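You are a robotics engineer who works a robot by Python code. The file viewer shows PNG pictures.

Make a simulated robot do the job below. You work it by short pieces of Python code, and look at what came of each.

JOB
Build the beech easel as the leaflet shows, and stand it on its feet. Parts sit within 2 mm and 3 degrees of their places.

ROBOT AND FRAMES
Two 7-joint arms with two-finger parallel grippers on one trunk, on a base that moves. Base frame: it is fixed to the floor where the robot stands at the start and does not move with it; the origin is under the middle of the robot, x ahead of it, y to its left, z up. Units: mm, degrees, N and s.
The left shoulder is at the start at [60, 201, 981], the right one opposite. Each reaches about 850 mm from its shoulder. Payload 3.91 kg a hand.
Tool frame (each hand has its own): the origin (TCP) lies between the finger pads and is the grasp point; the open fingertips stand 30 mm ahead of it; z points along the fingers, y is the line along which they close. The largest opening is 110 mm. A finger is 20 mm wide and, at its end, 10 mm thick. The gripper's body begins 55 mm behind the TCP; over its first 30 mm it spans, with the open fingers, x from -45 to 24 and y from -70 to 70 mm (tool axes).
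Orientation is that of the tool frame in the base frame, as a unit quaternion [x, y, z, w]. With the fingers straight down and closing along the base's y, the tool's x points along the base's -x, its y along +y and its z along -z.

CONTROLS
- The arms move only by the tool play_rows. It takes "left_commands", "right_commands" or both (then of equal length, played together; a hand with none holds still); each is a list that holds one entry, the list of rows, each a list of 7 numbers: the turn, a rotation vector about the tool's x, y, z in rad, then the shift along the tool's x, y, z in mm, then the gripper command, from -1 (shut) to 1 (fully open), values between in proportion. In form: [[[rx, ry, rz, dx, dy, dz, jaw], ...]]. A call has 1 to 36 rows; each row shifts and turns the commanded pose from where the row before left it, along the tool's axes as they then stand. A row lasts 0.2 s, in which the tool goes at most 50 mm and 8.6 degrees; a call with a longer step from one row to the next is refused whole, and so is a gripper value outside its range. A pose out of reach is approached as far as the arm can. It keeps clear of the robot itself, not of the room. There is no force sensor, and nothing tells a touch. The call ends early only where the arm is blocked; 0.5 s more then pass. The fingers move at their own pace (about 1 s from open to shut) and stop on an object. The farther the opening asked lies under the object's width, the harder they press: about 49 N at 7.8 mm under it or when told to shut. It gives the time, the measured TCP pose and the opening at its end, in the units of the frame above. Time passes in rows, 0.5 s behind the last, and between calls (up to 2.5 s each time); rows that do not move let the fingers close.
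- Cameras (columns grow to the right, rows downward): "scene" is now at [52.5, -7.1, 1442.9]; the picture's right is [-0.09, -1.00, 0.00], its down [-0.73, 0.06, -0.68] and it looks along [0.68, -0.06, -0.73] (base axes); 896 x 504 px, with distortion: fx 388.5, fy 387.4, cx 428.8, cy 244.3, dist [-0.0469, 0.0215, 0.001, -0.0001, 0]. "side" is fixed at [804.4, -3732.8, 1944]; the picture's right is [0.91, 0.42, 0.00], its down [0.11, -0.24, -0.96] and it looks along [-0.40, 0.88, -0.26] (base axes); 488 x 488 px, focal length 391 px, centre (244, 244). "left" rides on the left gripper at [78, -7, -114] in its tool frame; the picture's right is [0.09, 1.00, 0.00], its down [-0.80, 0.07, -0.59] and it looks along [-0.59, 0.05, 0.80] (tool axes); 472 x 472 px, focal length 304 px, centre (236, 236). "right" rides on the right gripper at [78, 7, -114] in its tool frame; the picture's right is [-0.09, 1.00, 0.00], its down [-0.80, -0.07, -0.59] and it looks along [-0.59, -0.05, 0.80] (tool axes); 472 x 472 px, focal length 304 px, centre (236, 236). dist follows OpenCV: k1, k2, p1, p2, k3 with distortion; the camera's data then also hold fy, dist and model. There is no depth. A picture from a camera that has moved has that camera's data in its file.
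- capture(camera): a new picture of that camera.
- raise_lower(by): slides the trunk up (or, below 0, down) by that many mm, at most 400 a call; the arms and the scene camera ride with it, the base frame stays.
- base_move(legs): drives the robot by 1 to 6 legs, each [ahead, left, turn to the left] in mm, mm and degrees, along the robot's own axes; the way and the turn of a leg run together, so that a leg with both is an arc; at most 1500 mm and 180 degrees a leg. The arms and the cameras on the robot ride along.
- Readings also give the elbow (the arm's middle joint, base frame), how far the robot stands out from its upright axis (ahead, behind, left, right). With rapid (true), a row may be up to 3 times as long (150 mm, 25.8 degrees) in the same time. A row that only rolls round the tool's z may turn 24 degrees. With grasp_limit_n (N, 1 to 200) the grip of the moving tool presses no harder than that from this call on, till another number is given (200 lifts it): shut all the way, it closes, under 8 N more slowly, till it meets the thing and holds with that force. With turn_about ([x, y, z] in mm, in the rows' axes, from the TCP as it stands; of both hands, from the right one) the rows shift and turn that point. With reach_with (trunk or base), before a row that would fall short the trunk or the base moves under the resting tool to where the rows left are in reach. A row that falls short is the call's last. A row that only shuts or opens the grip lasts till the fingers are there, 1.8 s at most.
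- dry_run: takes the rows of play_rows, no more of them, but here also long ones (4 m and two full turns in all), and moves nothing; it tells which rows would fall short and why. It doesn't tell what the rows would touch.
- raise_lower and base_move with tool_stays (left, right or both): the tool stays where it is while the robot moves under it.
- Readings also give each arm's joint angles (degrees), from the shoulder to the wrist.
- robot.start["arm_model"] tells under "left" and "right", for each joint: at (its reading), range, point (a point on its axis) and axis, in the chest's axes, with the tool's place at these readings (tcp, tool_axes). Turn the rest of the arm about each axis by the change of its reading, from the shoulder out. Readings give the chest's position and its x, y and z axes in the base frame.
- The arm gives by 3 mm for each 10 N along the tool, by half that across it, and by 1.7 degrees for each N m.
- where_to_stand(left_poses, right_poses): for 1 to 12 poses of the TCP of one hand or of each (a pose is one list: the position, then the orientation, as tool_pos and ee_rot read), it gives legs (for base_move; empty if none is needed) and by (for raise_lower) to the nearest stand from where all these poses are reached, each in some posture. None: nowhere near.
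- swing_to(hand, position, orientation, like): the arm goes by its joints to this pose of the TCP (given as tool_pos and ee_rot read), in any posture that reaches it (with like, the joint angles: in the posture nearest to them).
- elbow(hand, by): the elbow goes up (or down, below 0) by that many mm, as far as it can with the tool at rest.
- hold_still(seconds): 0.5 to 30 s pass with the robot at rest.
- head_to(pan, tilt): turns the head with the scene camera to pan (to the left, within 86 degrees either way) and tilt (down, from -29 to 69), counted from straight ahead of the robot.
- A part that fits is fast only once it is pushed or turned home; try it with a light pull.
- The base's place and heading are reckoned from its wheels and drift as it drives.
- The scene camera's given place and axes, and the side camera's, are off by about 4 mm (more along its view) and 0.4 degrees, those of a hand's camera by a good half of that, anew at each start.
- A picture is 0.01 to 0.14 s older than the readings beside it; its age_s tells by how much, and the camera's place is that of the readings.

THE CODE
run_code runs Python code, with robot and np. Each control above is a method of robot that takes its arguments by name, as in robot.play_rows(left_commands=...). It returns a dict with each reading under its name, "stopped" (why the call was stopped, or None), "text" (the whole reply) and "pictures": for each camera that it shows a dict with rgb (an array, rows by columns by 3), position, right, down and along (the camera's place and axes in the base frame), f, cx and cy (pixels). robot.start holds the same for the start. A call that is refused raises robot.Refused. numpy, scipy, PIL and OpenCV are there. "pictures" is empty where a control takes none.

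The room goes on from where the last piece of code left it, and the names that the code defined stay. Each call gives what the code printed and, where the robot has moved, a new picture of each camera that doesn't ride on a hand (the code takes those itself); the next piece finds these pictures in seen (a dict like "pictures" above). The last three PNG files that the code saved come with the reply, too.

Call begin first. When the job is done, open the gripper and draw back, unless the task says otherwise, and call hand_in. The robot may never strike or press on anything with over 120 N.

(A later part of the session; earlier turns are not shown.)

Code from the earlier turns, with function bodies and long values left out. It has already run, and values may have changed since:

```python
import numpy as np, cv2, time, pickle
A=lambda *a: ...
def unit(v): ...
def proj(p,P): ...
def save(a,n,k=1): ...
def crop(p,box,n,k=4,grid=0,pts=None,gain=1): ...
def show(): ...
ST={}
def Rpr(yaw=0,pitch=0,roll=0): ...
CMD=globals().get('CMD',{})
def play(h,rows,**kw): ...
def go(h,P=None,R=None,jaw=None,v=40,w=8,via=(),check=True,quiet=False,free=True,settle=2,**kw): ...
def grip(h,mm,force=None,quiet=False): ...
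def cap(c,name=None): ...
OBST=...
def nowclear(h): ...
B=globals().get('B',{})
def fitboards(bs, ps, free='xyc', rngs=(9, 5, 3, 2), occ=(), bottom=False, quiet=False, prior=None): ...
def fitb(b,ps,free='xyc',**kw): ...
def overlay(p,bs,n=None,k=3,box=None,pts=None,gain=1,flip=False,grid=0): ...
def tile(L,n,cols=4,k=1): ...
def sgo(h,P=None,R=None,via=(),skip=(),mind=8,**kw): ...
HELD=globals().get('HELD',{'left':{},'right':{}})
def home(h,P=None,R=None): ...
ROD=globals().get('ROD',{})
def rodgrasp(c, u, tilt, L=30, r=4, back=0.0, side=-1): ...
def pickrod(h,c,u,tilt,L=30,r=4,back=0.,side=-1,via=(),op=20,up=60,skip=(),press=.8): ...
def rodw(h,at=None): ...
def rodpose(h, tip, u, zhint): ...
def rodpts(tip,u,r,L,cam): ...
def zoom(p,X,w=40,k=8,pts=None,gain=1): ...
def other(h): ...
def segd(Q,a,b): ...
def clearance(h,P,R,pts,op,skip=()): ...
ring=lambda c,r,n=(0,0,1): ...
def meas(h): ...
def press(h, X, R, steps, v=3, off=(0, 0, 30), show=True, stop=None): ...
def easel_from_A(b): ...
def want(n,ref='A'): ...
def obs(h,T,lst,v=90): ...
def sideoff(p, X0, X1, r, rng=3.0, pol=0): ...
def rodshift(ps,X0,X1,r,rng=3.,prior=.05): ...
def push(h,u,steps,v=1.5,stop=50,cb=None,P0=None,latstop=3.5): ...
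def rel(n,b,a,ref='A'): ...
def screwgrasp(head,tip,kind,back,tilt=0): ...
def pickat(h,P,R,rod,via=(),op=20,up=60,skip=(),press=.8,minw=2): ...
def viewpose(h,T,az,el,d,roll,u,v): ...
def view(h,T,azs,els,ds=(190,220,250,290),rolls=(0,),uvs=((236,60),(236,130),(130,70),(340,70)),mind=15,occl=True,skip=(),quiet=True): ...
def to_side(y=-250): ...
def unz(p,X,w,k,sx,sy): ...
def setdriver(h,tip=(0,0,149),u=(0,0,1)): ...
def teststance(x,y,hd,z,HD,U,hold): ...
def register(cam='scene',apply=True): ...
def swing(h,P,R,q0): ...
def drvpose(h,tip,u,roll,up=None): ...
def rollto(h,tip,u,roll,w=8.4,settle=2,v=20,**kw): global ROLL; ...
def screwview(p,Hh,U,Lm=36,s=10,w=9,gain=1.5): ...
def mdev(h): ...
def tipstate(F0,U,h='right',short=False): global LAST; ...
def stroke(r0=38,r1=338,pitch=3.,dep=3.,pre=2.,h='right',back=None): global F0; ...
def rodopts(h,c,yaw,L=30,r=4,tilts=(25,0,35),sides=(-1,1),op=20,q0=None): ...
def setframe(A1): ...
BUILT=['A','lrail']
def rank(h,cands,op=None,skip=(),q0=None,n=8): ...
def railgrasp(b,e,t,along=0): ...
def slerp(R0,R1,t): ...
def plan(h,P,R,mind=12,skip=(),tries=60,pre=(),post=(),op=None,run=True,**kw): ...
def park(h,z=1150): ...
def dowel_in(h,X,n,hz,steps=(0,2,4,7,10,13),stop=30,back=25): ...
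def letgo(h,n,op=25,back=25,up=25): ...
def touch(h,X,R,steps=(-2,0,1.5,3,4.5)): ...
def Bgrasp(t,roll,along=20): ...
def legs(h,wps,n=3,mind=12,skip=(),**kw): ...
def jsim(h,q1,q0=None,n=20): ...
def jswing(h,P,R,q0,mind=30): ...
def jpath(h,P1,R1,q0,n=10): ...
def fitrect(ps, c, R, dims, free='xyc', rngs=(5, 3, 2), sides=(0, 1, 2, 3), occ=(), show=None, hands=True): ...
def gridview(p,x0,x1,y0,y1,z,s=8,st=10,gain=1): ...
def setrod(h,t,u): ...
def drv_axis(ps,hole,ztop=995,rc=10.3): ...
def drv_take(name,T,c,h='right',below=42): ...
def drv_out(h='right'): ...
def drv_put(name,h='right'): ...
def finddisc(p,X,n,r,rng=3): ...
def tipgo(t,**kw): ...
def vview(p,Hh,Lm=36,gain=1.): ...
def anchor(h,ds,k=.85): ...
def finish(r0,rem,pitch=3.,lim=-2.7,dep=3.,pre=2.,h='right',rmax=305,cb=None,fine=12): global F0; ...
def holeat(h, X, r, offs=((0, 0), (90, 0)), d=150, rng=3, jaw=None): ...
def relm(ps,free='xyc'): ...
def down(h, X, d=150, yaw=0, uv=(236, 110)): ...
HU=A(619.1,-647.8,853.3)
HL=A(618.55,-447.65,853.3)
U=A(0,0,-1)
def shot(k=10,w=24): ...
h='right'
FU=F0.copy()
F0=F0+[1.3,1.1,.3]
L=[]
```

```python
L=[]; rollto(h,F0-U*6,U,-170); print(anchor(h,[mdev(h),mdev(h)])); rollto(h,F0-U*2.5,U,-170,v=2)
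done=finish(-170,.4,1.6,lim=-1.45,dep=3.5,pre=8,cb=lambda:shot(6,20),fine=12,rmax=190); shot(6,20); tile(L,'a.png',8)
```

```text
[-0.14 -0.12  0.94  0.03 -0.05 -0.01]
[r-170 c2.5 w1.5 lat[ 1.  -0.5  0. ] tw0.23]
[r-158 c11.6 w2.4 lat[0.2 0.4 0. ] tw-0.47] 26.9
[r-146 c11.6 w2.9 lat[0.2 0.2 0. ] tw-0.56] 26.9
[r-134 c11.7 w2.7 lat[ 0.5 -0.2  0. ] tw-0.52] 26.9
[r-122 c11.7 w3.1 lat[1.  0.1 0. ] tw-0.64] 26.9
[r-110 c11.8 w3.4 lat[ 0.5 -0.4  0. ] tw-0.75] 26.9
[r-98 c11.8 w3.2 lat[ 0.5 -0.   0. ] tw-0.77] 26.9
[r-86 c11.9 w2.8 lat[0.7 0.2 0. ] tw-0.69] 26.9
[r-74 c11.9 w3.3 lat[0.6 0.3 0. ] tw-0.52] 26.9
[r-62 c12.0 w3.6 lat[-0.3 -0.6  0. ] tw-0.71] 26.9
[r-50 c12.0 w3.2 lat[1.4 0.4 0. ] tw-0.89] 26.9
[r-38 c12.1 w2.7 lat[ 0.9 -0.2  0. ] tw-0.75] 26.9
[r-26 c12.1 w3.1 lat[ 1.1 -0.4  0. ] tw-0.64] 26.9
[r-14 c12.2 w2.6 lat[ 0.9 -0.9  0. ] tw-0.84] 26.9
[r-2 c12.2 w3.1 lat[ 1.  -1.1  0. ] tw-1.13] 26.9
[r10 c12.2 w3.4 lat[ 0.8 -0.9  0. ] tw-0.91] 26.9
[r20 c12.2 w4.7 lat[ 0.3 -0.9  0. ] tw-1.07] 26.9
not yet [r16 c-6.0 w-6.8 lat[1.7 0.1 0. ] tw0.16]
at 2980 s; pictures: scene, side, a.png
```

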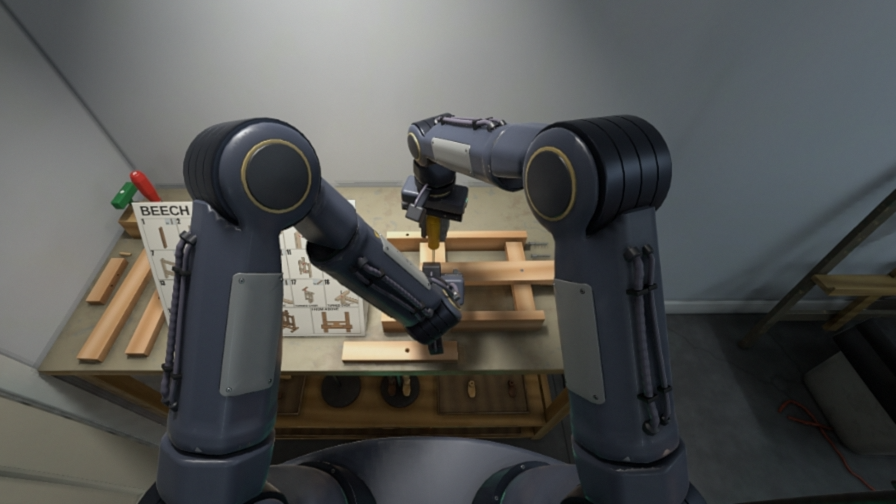

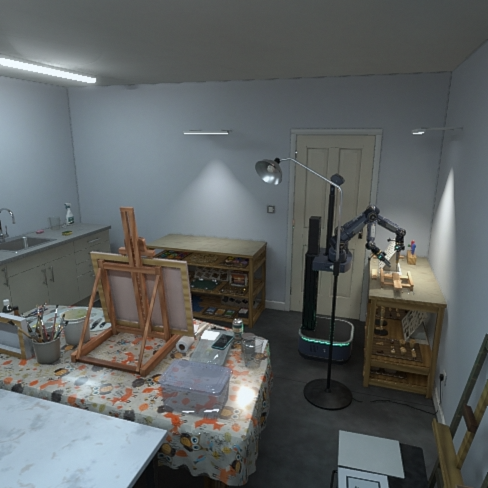

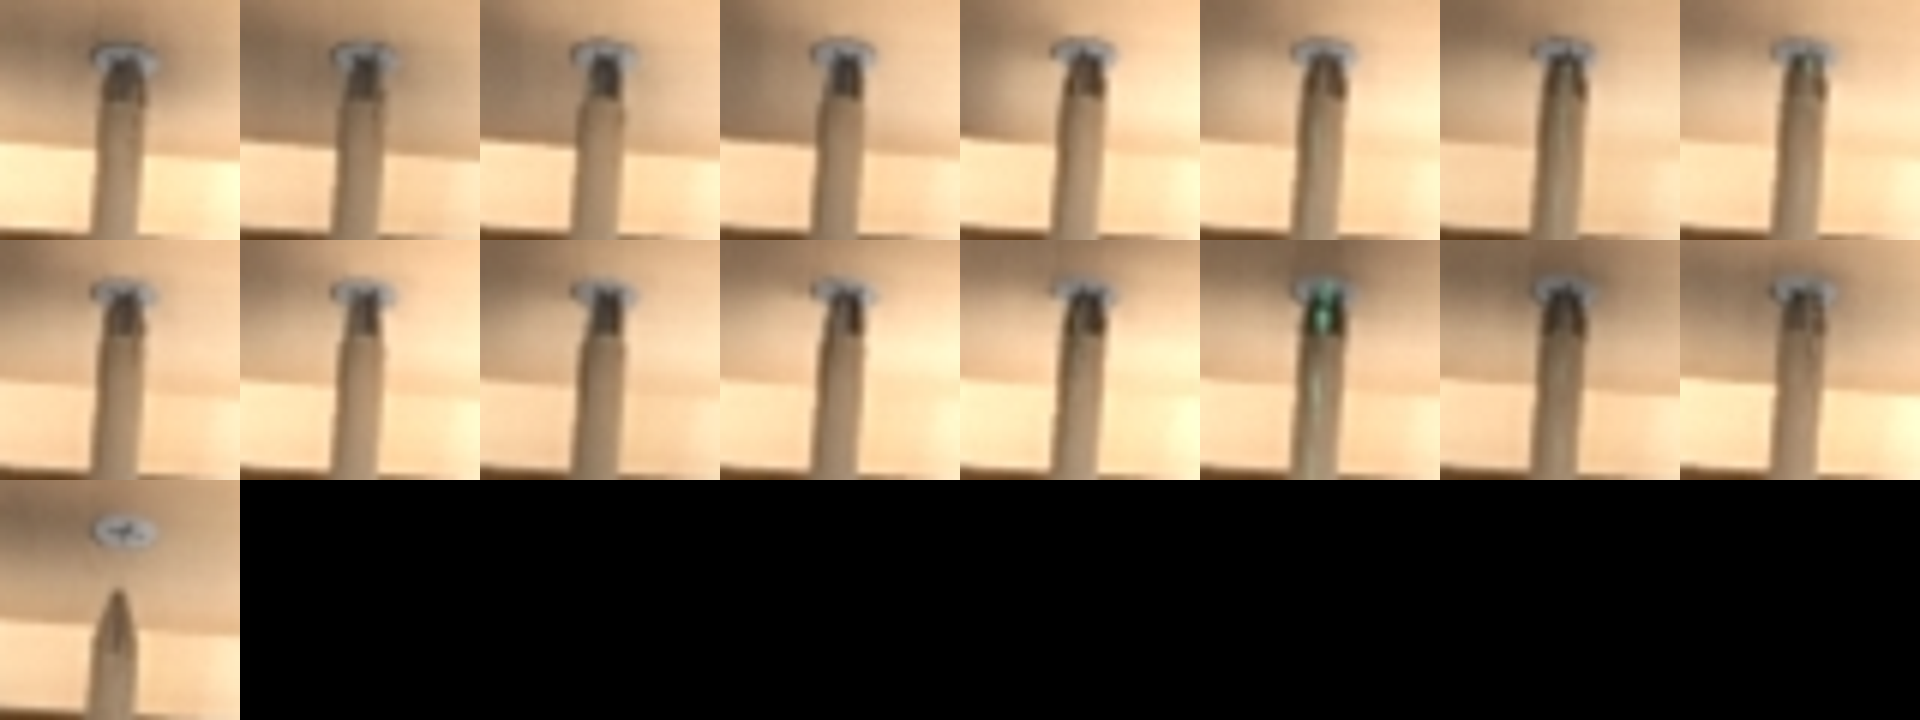

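```python
L=[]; F0=F0+[.5,-.3,.6]; rollto(h,F0-U*6,U,-80); print(anchor(h,[mdev(h),mdev(h)])); rollto(h,F0-U*2.5,U,-80,v=2); print(tipstate(F0,U))
done=finish(-80,.1,1.6,lim=-1.5,dep=3.5,pre=8,cb=lambda:shot(8,15),fine=8,rmax=80); shot(8,15); tile(L,'a.png',8)
p=cap('left'); save(zoom(p,HL,16,24),'b.png')
```

```text
[ 0.17  0.24 -0.07  0.02 -0.13  0.09]
[r-80 c-2.5 w-2.5 lat[1.  0.4 0. ] tw0.01]
[r-80 c2.5 w1.7 lat[0.7 0.2 0. ] tw-0.03]
[r-72 c11.5 w4.3 lat[-0.3  0.4  0. ] tw0.08] 26.9
[r-64 c11.6 w4.4 lat[0.1 0.8 0. ] tw-0.89] 26.9
[r-56 c11.6 w3.7 lat[0. 1. 0.] tw-0.69] 26.9
[r-48 c11.6 w3.4 lat[1.3 0.  0. ] tw-0.78] 26.9
[r-40 c11.7 w3.2 lat[1.1 0.4 0. ] tw-0.64] 26.9
[r-32 c11.7 w4.0 lat[2.2 0.7 0. ] tw-0.69] 26.9
[r-24 c11.7 w4.0 lat[2.6 1.1 0. ] tw-0.69] 27.0
[r-16 c11.8 w4.7 lat[4.8 0.6 0. ] tw-0.78] 26.9
[r-8 c11.8 w8.6 lat[4.4 0.2 0. ] tw-0.36] 28.1
[r0 c11.9 w8.4 lat[ 5.4 -0.5  0. ] tw-0.25] 29.0
not yet [r-2 c-6.0 w-7.0 lat[ 3.3 -1.8  0. ] tw-0.01]
at 2998 s; pictures: scene, side, a.png, b.png
```

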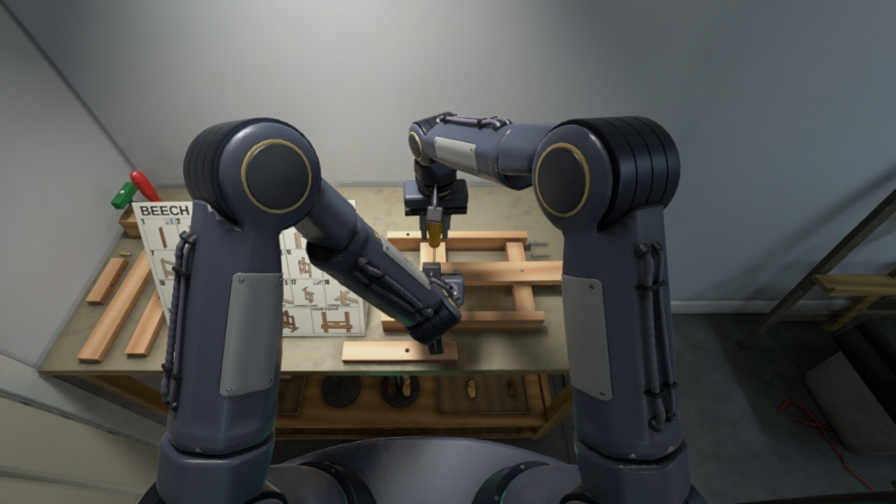

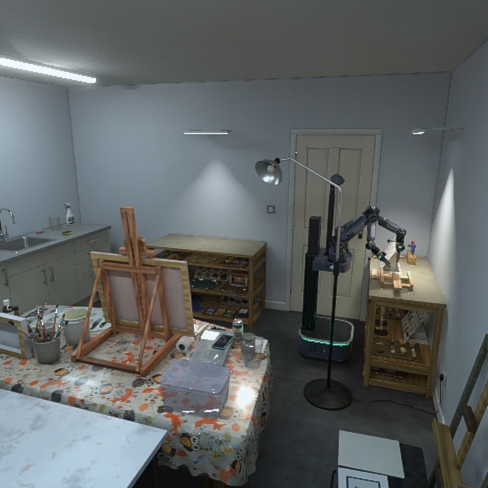

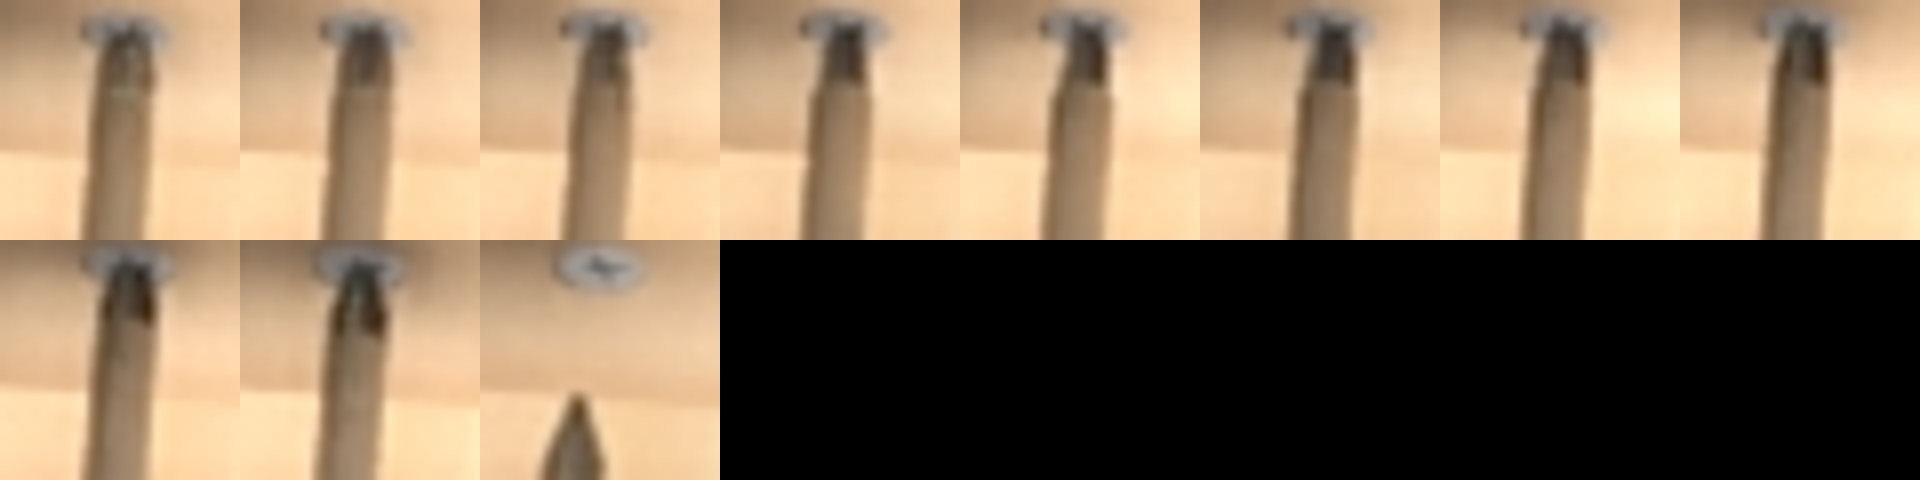

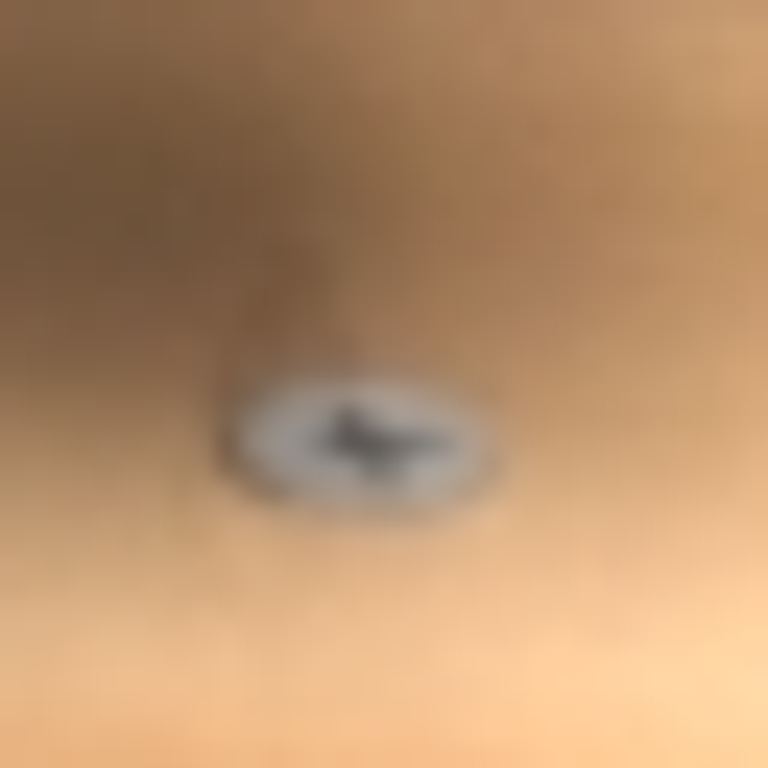

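```python
rollto(h,F0-U*25,U,0); d=mdev(h); print(d[:3],np.degrees(d[3:]),ST['right_opening']); p=cap(h); t,u=rodw(h,p['right_pose'])
f=fitboards([B[n] for n in BUILT],[p],'xyc',rngs=(6,3,2),occ=[B['mast']]); m=fitb(B['mast'],[p],'xyc',rngs=(4,3,2))
tile([zoom(p,t-u*40,70,6,pts=[t,t-u*30,t-u*60],gain=1.5),zoom(cap('left'),t,42,10,pts=[t,HL])],'a.png'); show()
```

```text
[ 0.924 -0.818  0.957] [-0.165  0.235  0.197] 28.9
fit xyc [-0.43 -1.09 -0.46] n 184 inl 0.98 c [ 728.4 -508.7  827.6] d [339.4  56.   20. ] ax [-0.006 -1.     0.   ]
fit xyc [ 0.56 -0.86 -0.3 ] n 70 inl 0.99 c [ 619.7 -608.5  846.3] d [380.6  52.   18. ] ax [-0.002 -1.     0.   ]
left [ 548.234 -442.424  944.   ] z [ 0.738 -0.028 -0.674] x [-0.674  0.007 -0.739] open 84.5 q [-26.3, 55.6, 10.5, 118.3, -124.0, 53.3, 141.4]
right [ 621.675 -448.667 1031.3  ] z [-0.004 -0.004 -1.   ] x [-1.    -0.005  0.004] open 28.9 q [-28.8, 51.9, -9.4, 71.9, -12.3, 65.0, 27.6]
at 2999 s; pictures: scene, side, a.png
```

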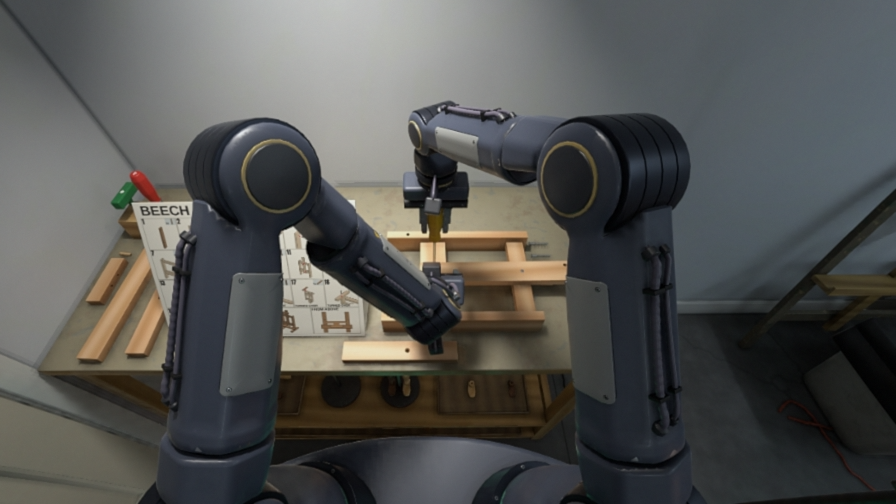

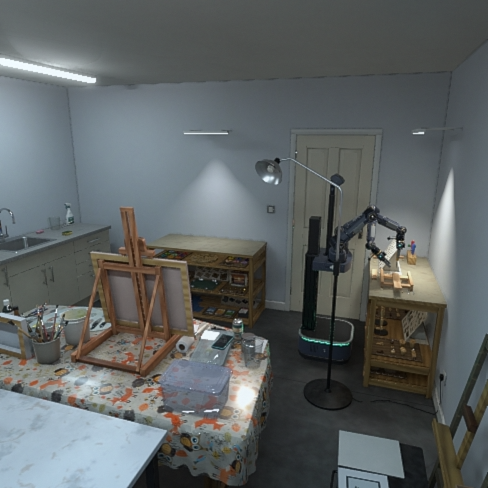

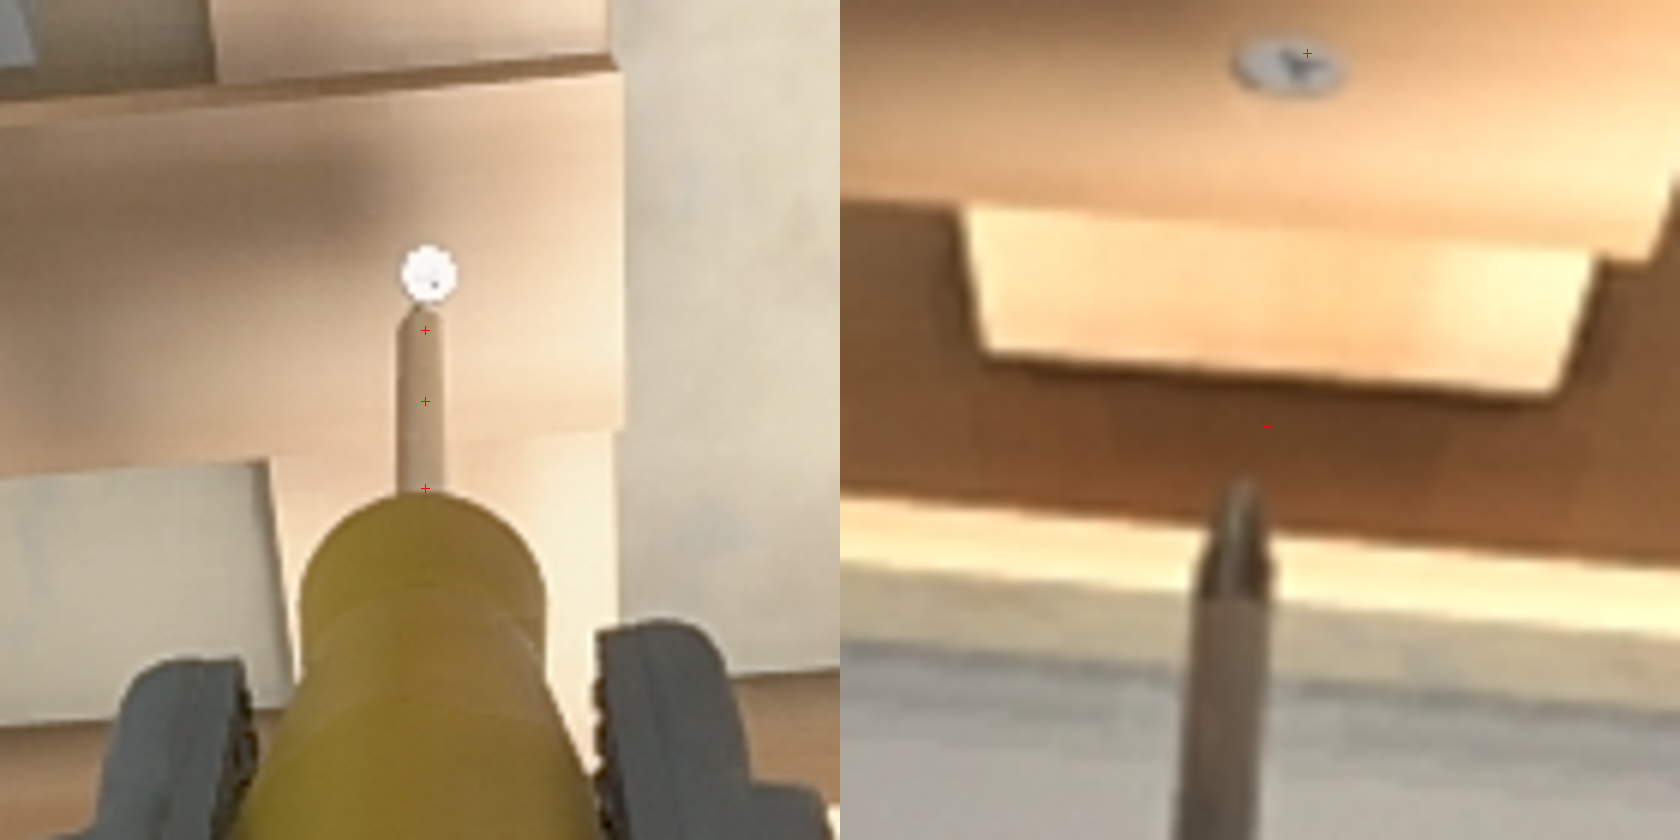

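```python
h='right'
ROD[h]['tip']=A(5.6,-.6,145.3); ROD[h]['u']=unit([np.tan(np.radians(3.)),0,1])
TG=A(619,-500,905)
plan('left',CMD['left'][0]+[-40,-40,10],CMD['left'][1],jaw=40)
P,R=drvpose(h,TG,U,-90); sgo(h,P,R,quiet=True); ROLL=-90
Rl=Rpr(0,65); Pl=TG+[0,0,62]-Rl[:,2]*12
rank('left',[('g',Pl,Rl),('pre',Pl-Rl[:,2]*60,Rl)],op=40,q0=A(ST['left_joint angles']),skip=[])
plan('left',Pl-Rl[:,2]*55,Rl,mind=10); p=cap('left'); t,u=rodw(h); show()
save(crop(p,(100,0,372,300),None,3,pts=proj(p,[t-u*s for s in (0,30,60,86,120)])),'a.png')
```

```text
plan left try 0 {}
left g 0.0 {'ohand': (13, 'hand'), 'B': (72, 'hand'), 'sL': (83, 'hand')} [-39, 65, 0, 104, -127, 60, 148] [377, -359, 1333]
left pre 0.0 {'ohand': (28, 'hand'), 'sL': (114, 'hand'), 'oarm': (115, 'hand')} [-46, 59, 0, 113, -121, 63, 151] [342, -365, 1364]
plan left try 0 {'ohand': (28, 'hand')}
left [ 558.921 -500.661  996.   ] z [ 0.908  0.002 -0.419] x [-0.419  0.004 -0.908] open 40.6 q [-37.5, 60.3, 9.9, 112.2, -123.9, 69.6, 145.6]
right [ 619.651 -503.44  1050.   ] z [-0.     0.05  -0.999] x [-0.002 -0.999 -0.05 ] open 28.9 q [-11.4, 45.1, 11.0, 76.5, -26.2, 67.4, -58.9]
at 3004 s; pictures: scene, side, a.png
```

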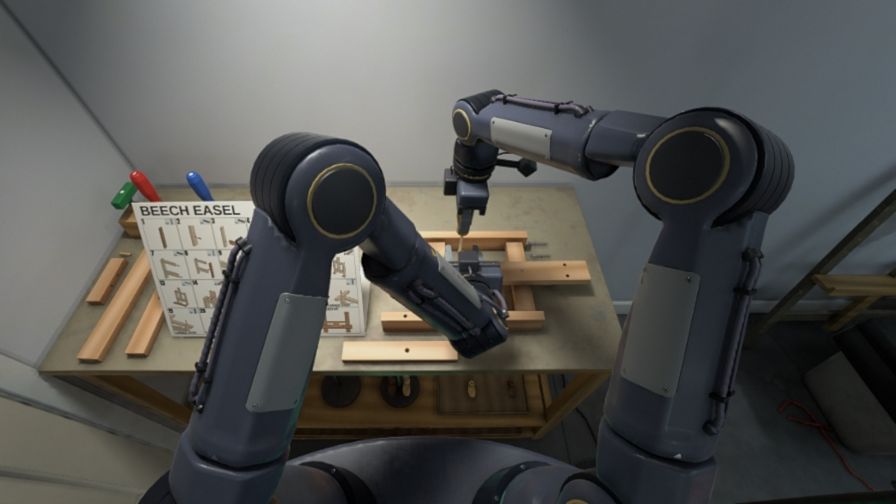

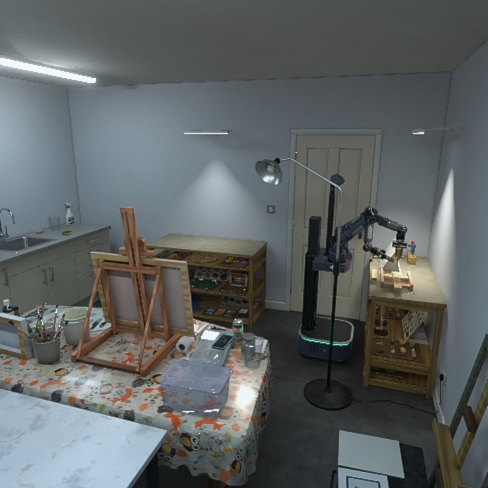

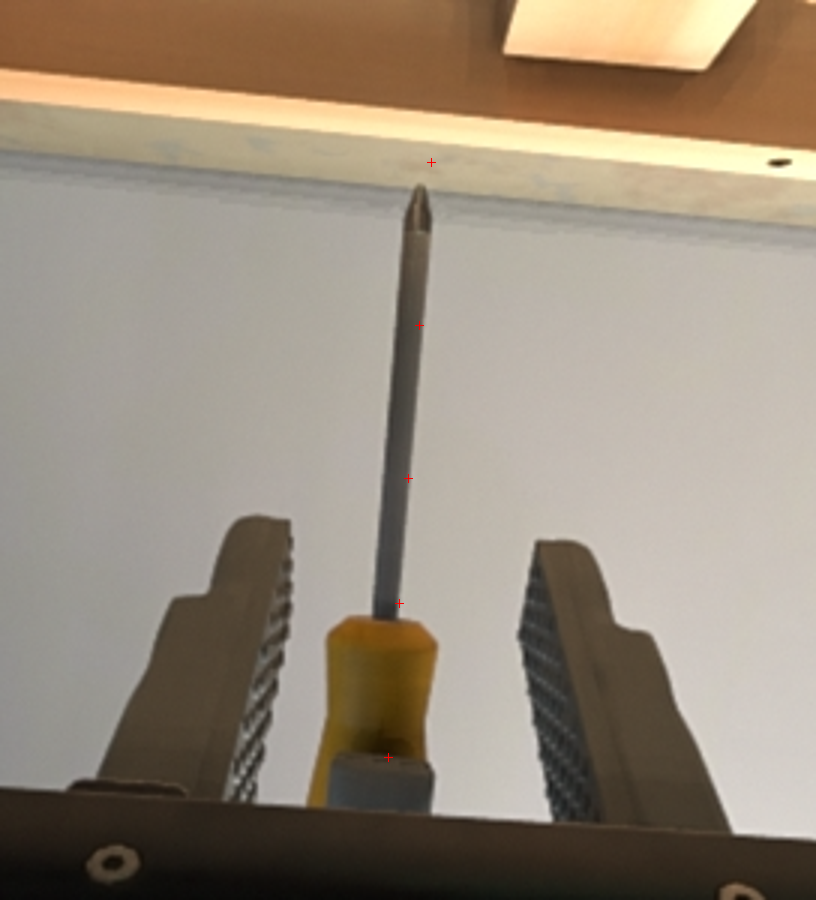

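```python
Pl2=Pl+[0,-2.2,2]
sgo('left',Pl2,Rl,v=15,mind=6,quiet=True); grip('left',0); assert 3<ST['left_opening']<7
grip('right',44); HELD['right']={}
pr=cap('right'); pl=cap('left'); print(mdev('right')[:3],mdev('left')[:3])
AX=A(619,-502.2,909)
tile([crop(pr,(100,0,372,300),None,3,pts=proj(pr,[AX+[0,0,s] for s in (0,30,60,86,120)]),gain=1.4),crop(pl,(100,0,372,300),None,3,pts=proj(pl,[AX+[0,0,s] for s in (0,30,60,86,120)]))],'a.png')
```

```text
left opening 4.4 dev [-0.3 -0.1 -0. ] [ 0.5 -0.1 -0.2]
right opening 44.0 dev [ 1.7 -0.6  0.1] [ 0.   0.1 -0.1]
[ 1.229 -0.523  0.673] [ 0.196  0.792 -0.434]
at 3009 s; pictures: scene, side, a.png
```

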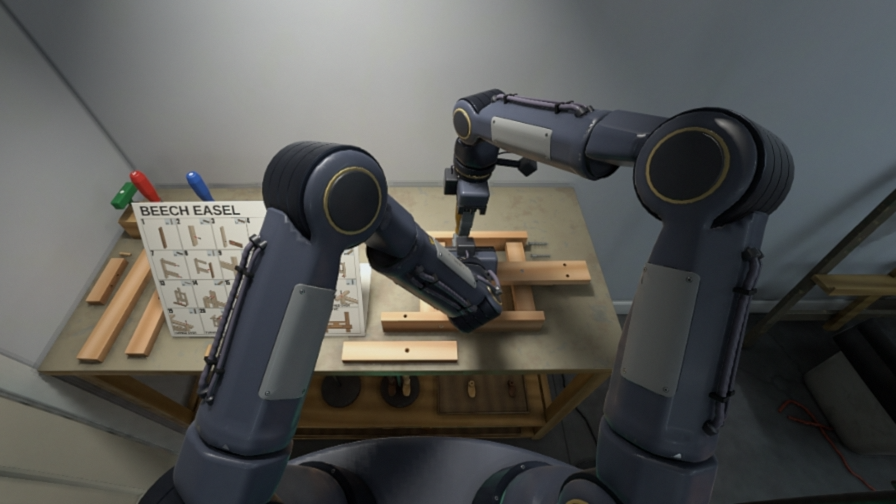

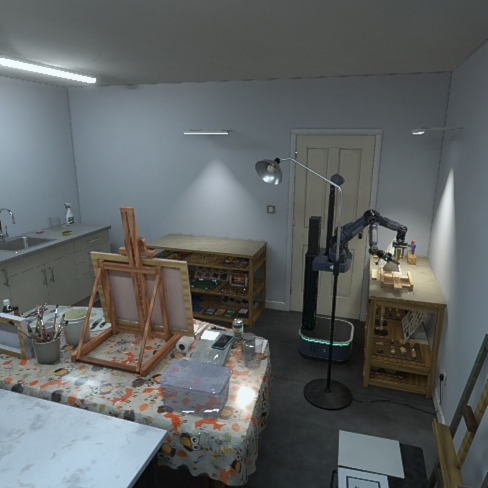

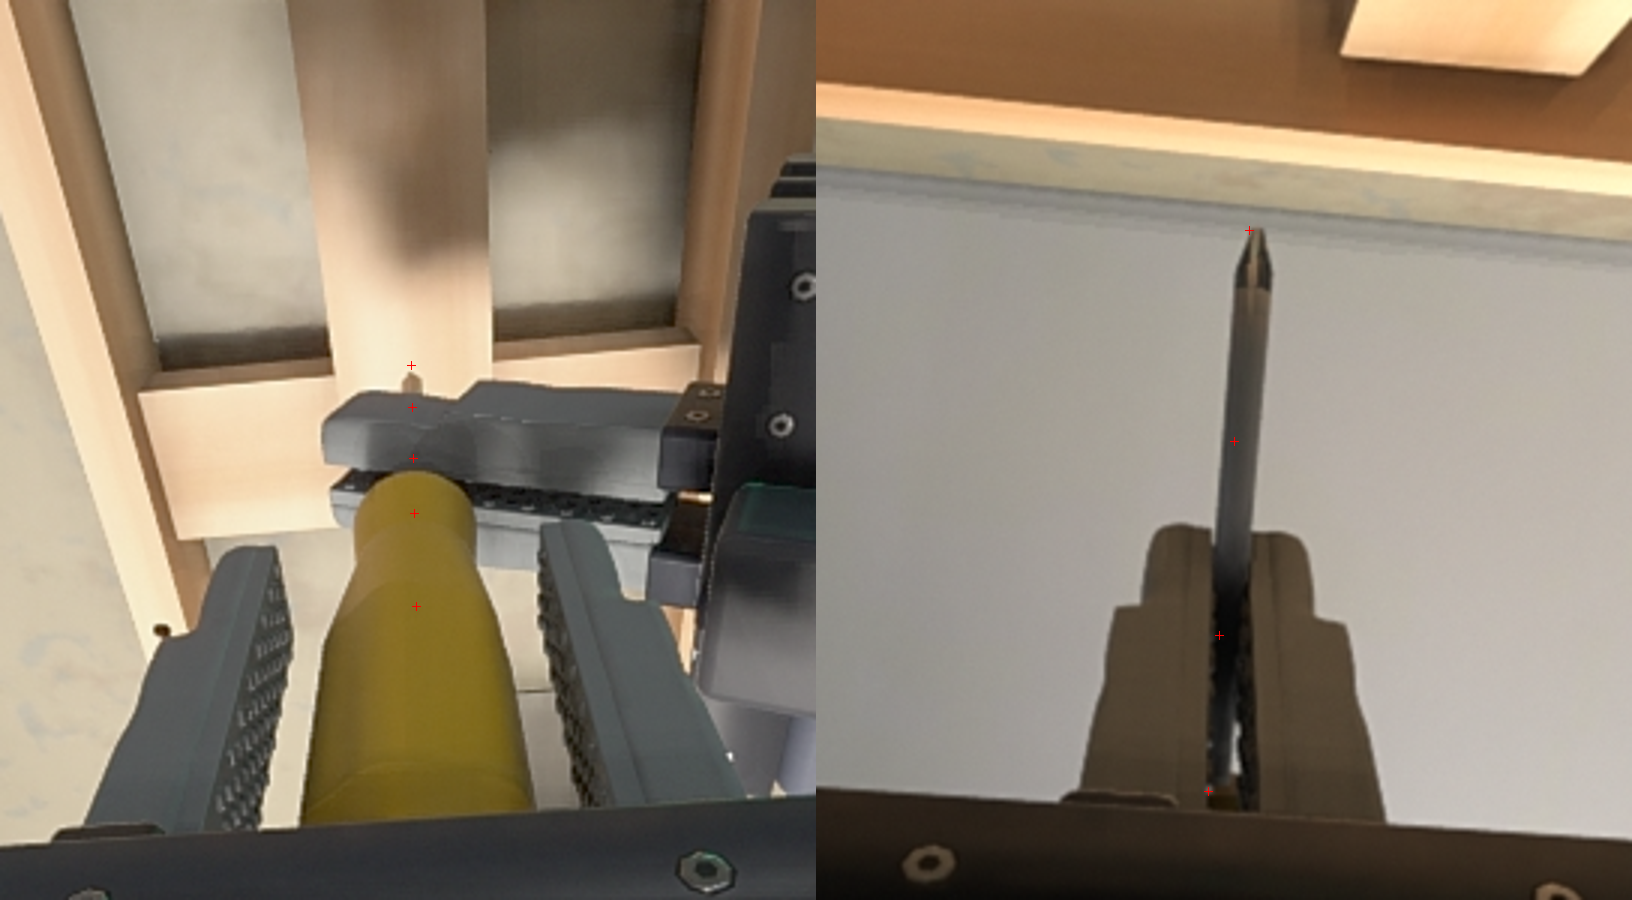

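```python
h='right'; ROD[h]['tip']=A(0,0,148.5); ROD[h]['u']=A(0,0,1); AXr=A(619.3,-499.8,905.5)
anchor(h,[mdev(h),mdev(h)],.6); res=[]
for ro in (-90,-100,-110,-120):
    go(h,*drvpose(h,AXr,U,ro),v=3,w=4,quiet=True); ROLL=ro; w=grip(h,0,force=8,quiet=True); play(h,[[0,0,0,0,0,0,-1]]*3); res.append((ro,ST['right_opening'])); grip(h,42,force=200,quiet=True)
print(res)
```

```text
[(-90, 29.9), (-100, 28.2), (-110, 28.5), (-120, 30.4)]
at 3033 s; pictures: scene, side
```

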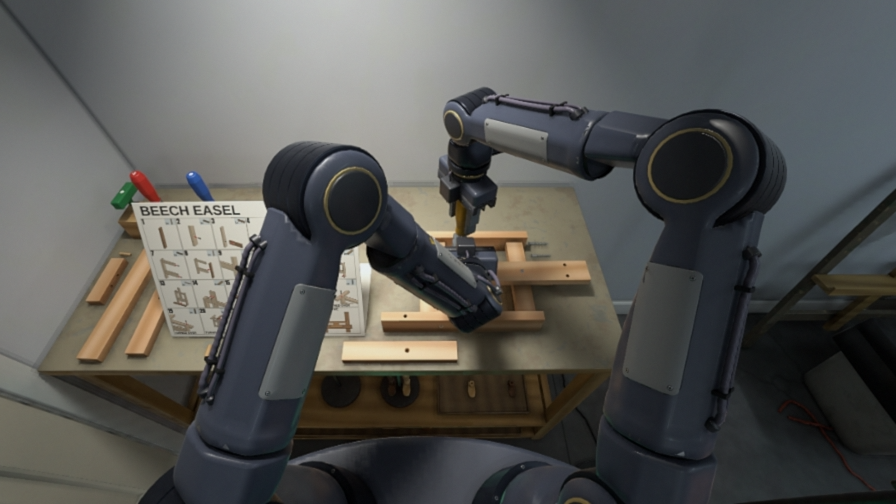

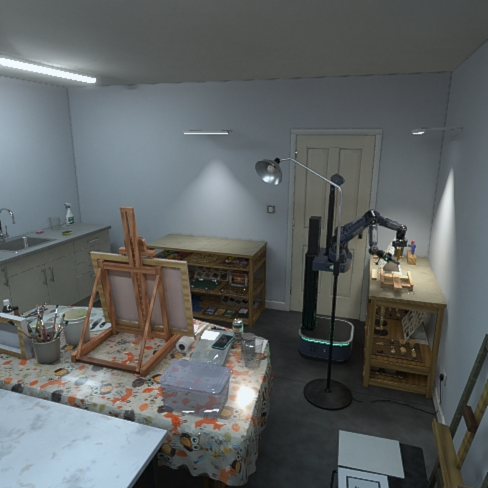

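```python
go(h,*drvpose(h,AXr,U,-104.3),v=3,w=4,quiet=True); ROLL=-104.3; d=mdev(h); print(d[:3],np.degrees(d[3:]))
grip(h,0,force=200); grip('left',40); go('left',Pl2-Rl[:,2]*60,Rl,v=15,quiet=True); setdriver(h,tip=(0,0,148.5))
L=[]; anchor(h,[mdev(h),mdev(h)],.8); OBS=[]
for ro in (-180,-90,0,90):
    rollto(h,AXr,U,ro); m=meas(h); p=cap('left'); t,u=rodw(h,m); L.append(zoom(p,AXr+[0,0,10],24,10,pts=[t,t-u*20])); print(ro,tipstate(AXr,U),nowclear(h))
rollto(h,AXr,U,0); p=cap(h); t,u=rodw(h,p['right_pose']); tile(L,'a.png',4); save(zoom(p,t-u*40,50,8,pts=[t,t-u*30,t-u*60],gain=1.5),'b.png'); print(ST['right_opening'])
```

```text
[-0.203  0.146  0.463] [0.165 0.032 0.139]
right opening 26.5 dev [0.2 0.3 0.3] [0.  0.1 0.3]
left opening 40.3 dev [0.3 0.4 0.3] [ 0.1  0.  -0. ]
-180 [r-180 c-0.0 w1.1 lat[0.6 1.1 0. ] tw-0.11] {'mast': (49, 'held'), 'lrail': (69, 'held'), 'sL': (56, 'held'), 'ohand': (20, 'held')}
-90 [r-90 c-0.0 w0.2 lat[1.1 1.  0. ] tw0.08] {'mast': (51, 'held'), 'lrail': (71, 'held'), 'sL': (57, 'held'), 'ohand': (20, 'held')}
0 [r0 c-0.0 w0.1 lat[-0.1  0.4  0. ] tw0.12] {'mast': (50, 'held'), 'lrail': (71, 'held'), 'sL': (57, 'held'), 'ohand': (20, 'held')}
90 [r90 c-0.0 w-0.3 lat[-0.2  0.3  0. ] tw0.31] {'mast': (50, 'held'), 'lrail': (71, 'held'), 'sL': (57, 'held'), 'ohand': (20, 'held')}
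26.5
at 3052 s; pictures: scene, side, a.png, b.png
```

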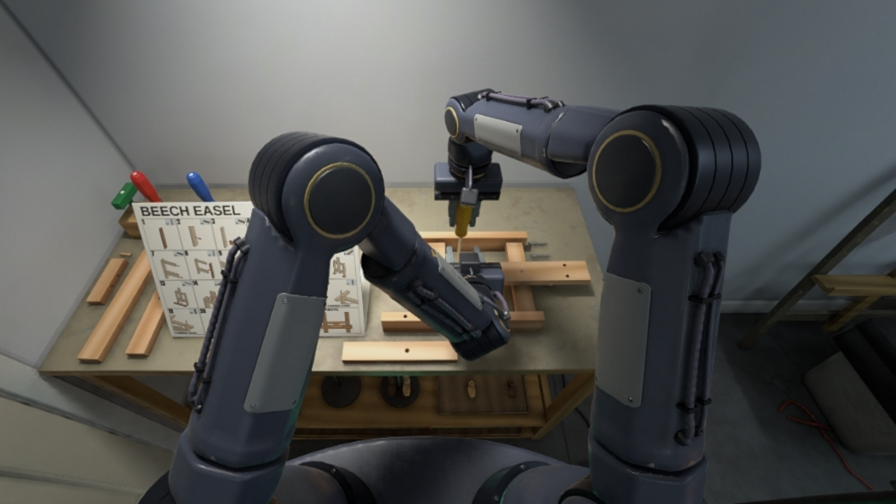

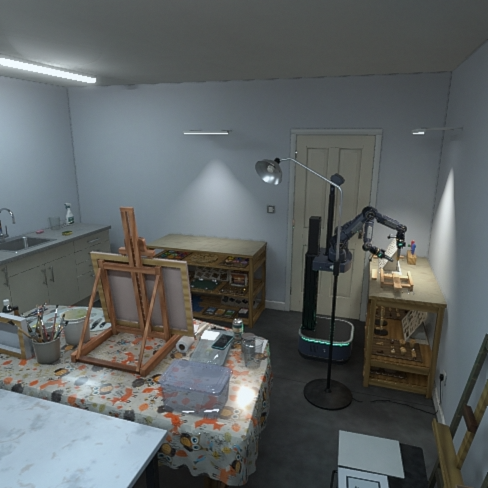

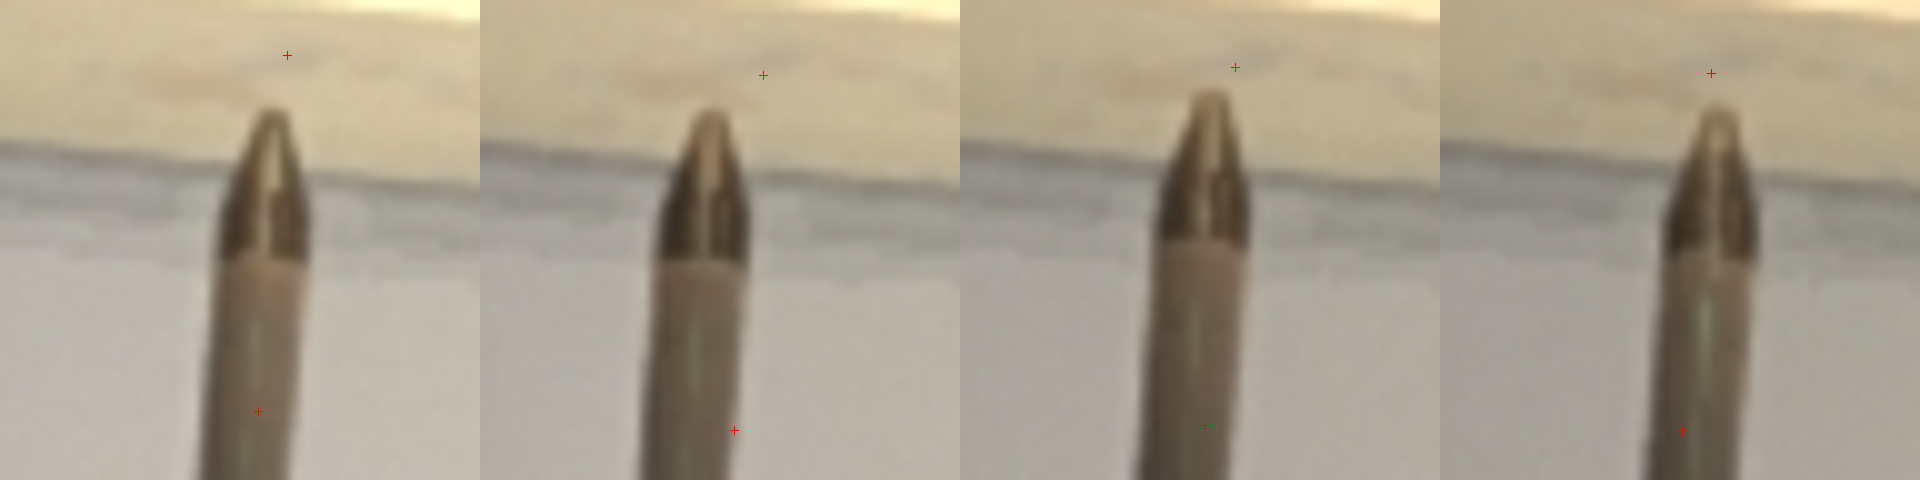

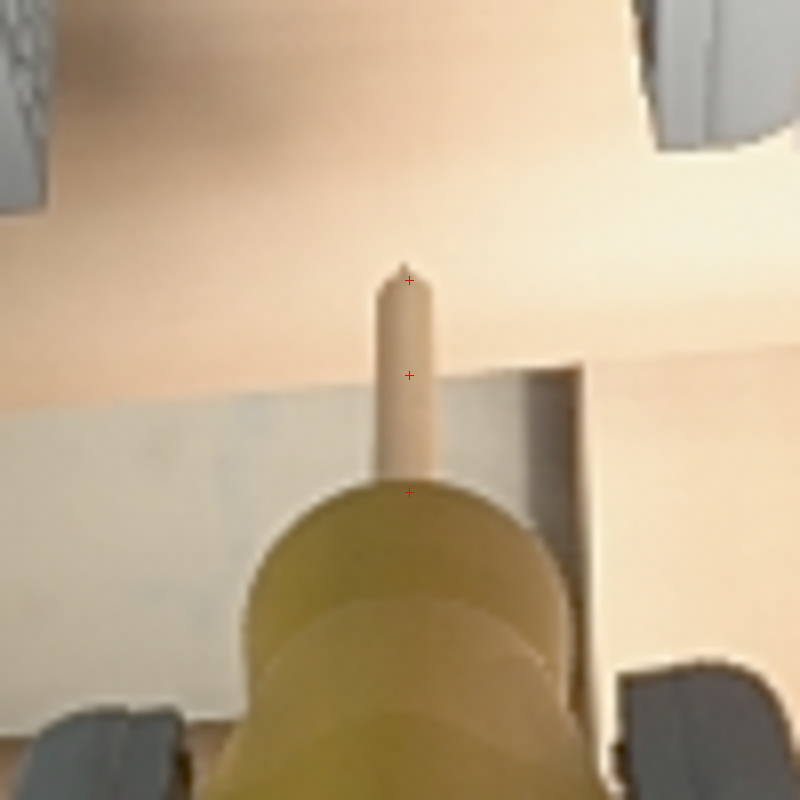

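```python
ROD[h]['tip']=A(1.7,-.35,148.5); ROD[h]['u']=unit([.005,0,1]); FL=F0.copy(); B.pop('sL',None)
F0=FU.copy(); HH=HU
P,R=drvpose(h,F0-U*20,U,0); plan(h,P,R,pre=[(CMD[h][0]+[25,0,10],CMD[h][1])]); anchor(h,[mdev(h),mdev(h)],.8); rollto(h,F0-U*15,U,0); pr=cap(h)
OBST['spin']=(A(619,-648,1200),np.eye(3),A(100,100,140))
try: pl=view('left',F0,[-80,-70,-90,-60],[25,32,40],ds=(200,230,260),uvs=((236,60),(236,130)),skip=['sU'])
finally: del OBST['spin']
t,u=rodw(h,pr['right_pose']); print(tipstate(F0,U))
tile([zoom(pr,F0,24,14,pts=[t,F0]),zoom(pl,F0+[0,0,5],24,14,pts=[t,F0,HU])],'a.png'); show()
```

```text
plan right try 0 {'mast': (25, 'held'), 'sU': (21, 'held')}
view left d 200 az -90 el 25 roll 0 (236, 130) {'spin': (18, 'hand')}
[r0 c-15.0 w-15.5 lat[-0.  -0.3  0. ] tw0.18]
left [ 623.886 -601.153  923.6  ] z [-0.024 -0.742 -0.67 ] x [-0.001  0.67  -0.742] open 40.3 q [-18.8, 72.5, 3.7, 67.8, -140.3, -37.6, 78.4]
right [ 620.604 -648.635 1024.3  ] z [ 0.004  0.004 -1.   ] x [-1.     0.001 -0.004] open 26.5 q [-9.4, 39.7, -11.1, 81.9, -14.8, 59.6, 7.8]
at 3059 s; pictures: scene, side, a.png
```

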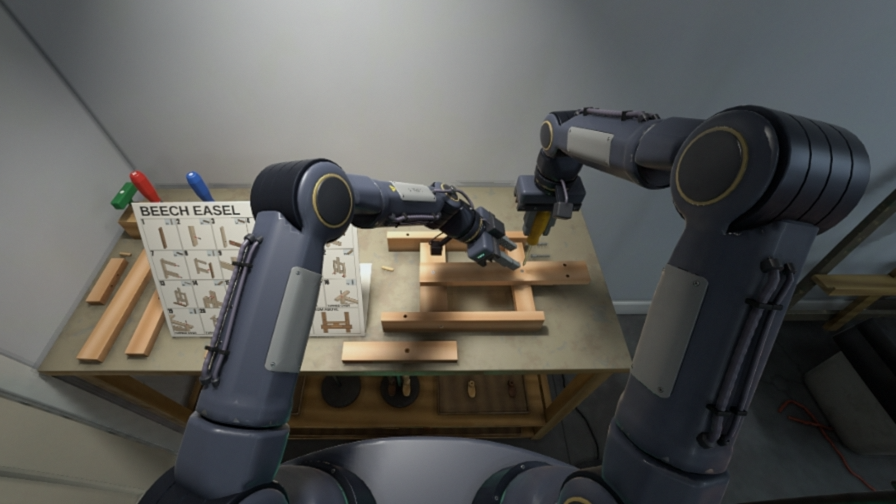

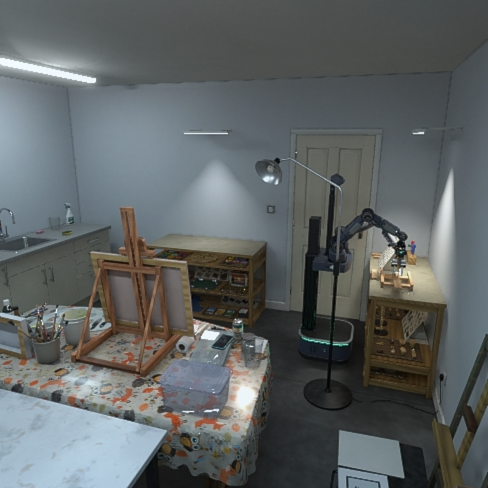

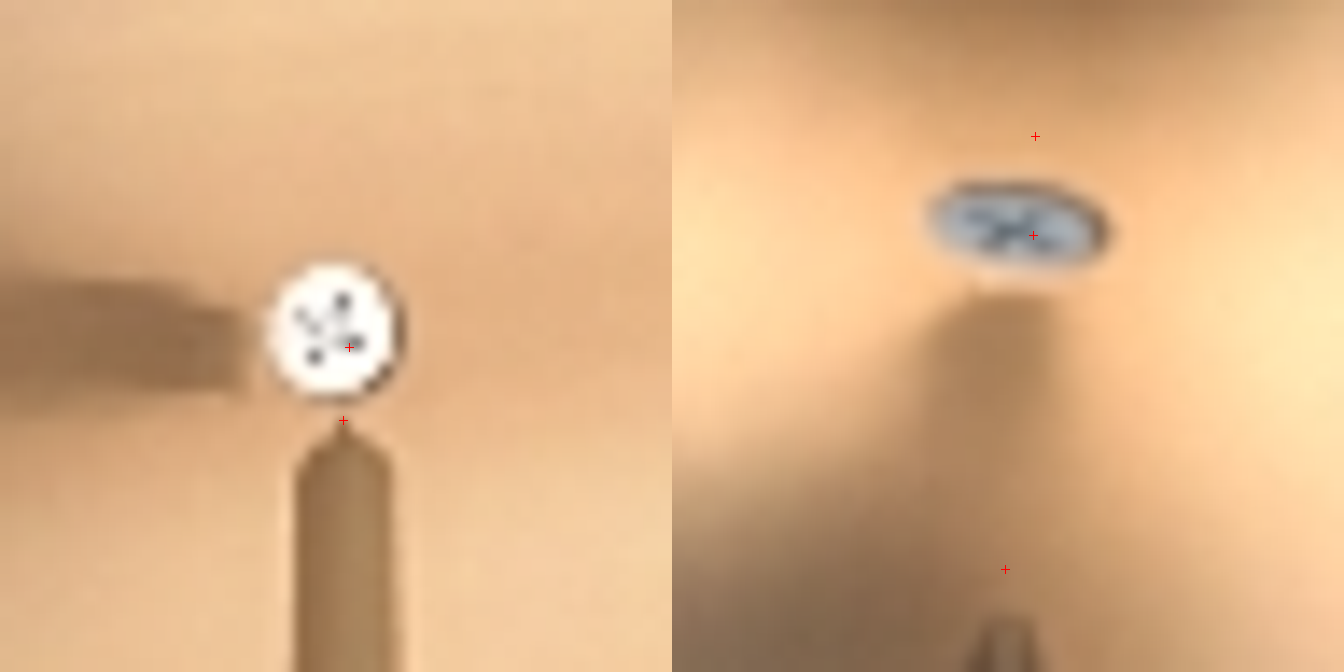

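```python
rollto(h,F0-U*60,U,0); sgo(h,CMD[h][0]+[0,-90,40],quiet=True)
ps=[]
for T in (A(593,-648,840),A(593,-448,840)):
    ps.append(view('left',T,[-20,-30,-10,0],[32,40,48],ds=(200,230,260,290),uvs=((236,60),(236,130)),skip=['sU','mast','urail','lrail']))
bs=[B[n] for n in BUILT]+[B['mast']]
save(overlay(ps[0],[],None,4,box=(0,0,472,250))[::-1,::-1],'a.png'); save(overlay(ps[1],[],None,4,box=(0,0,472,250))[::-1,::-1],'b.png')
```

```text
view left d 200 az -20 el 32 roll 0 (236, 60) {}
view left d 200 az -20 el 32 roll 0 (236, 60) {}
at 3066 s; pictures: scene, side, a.png, b.png
```

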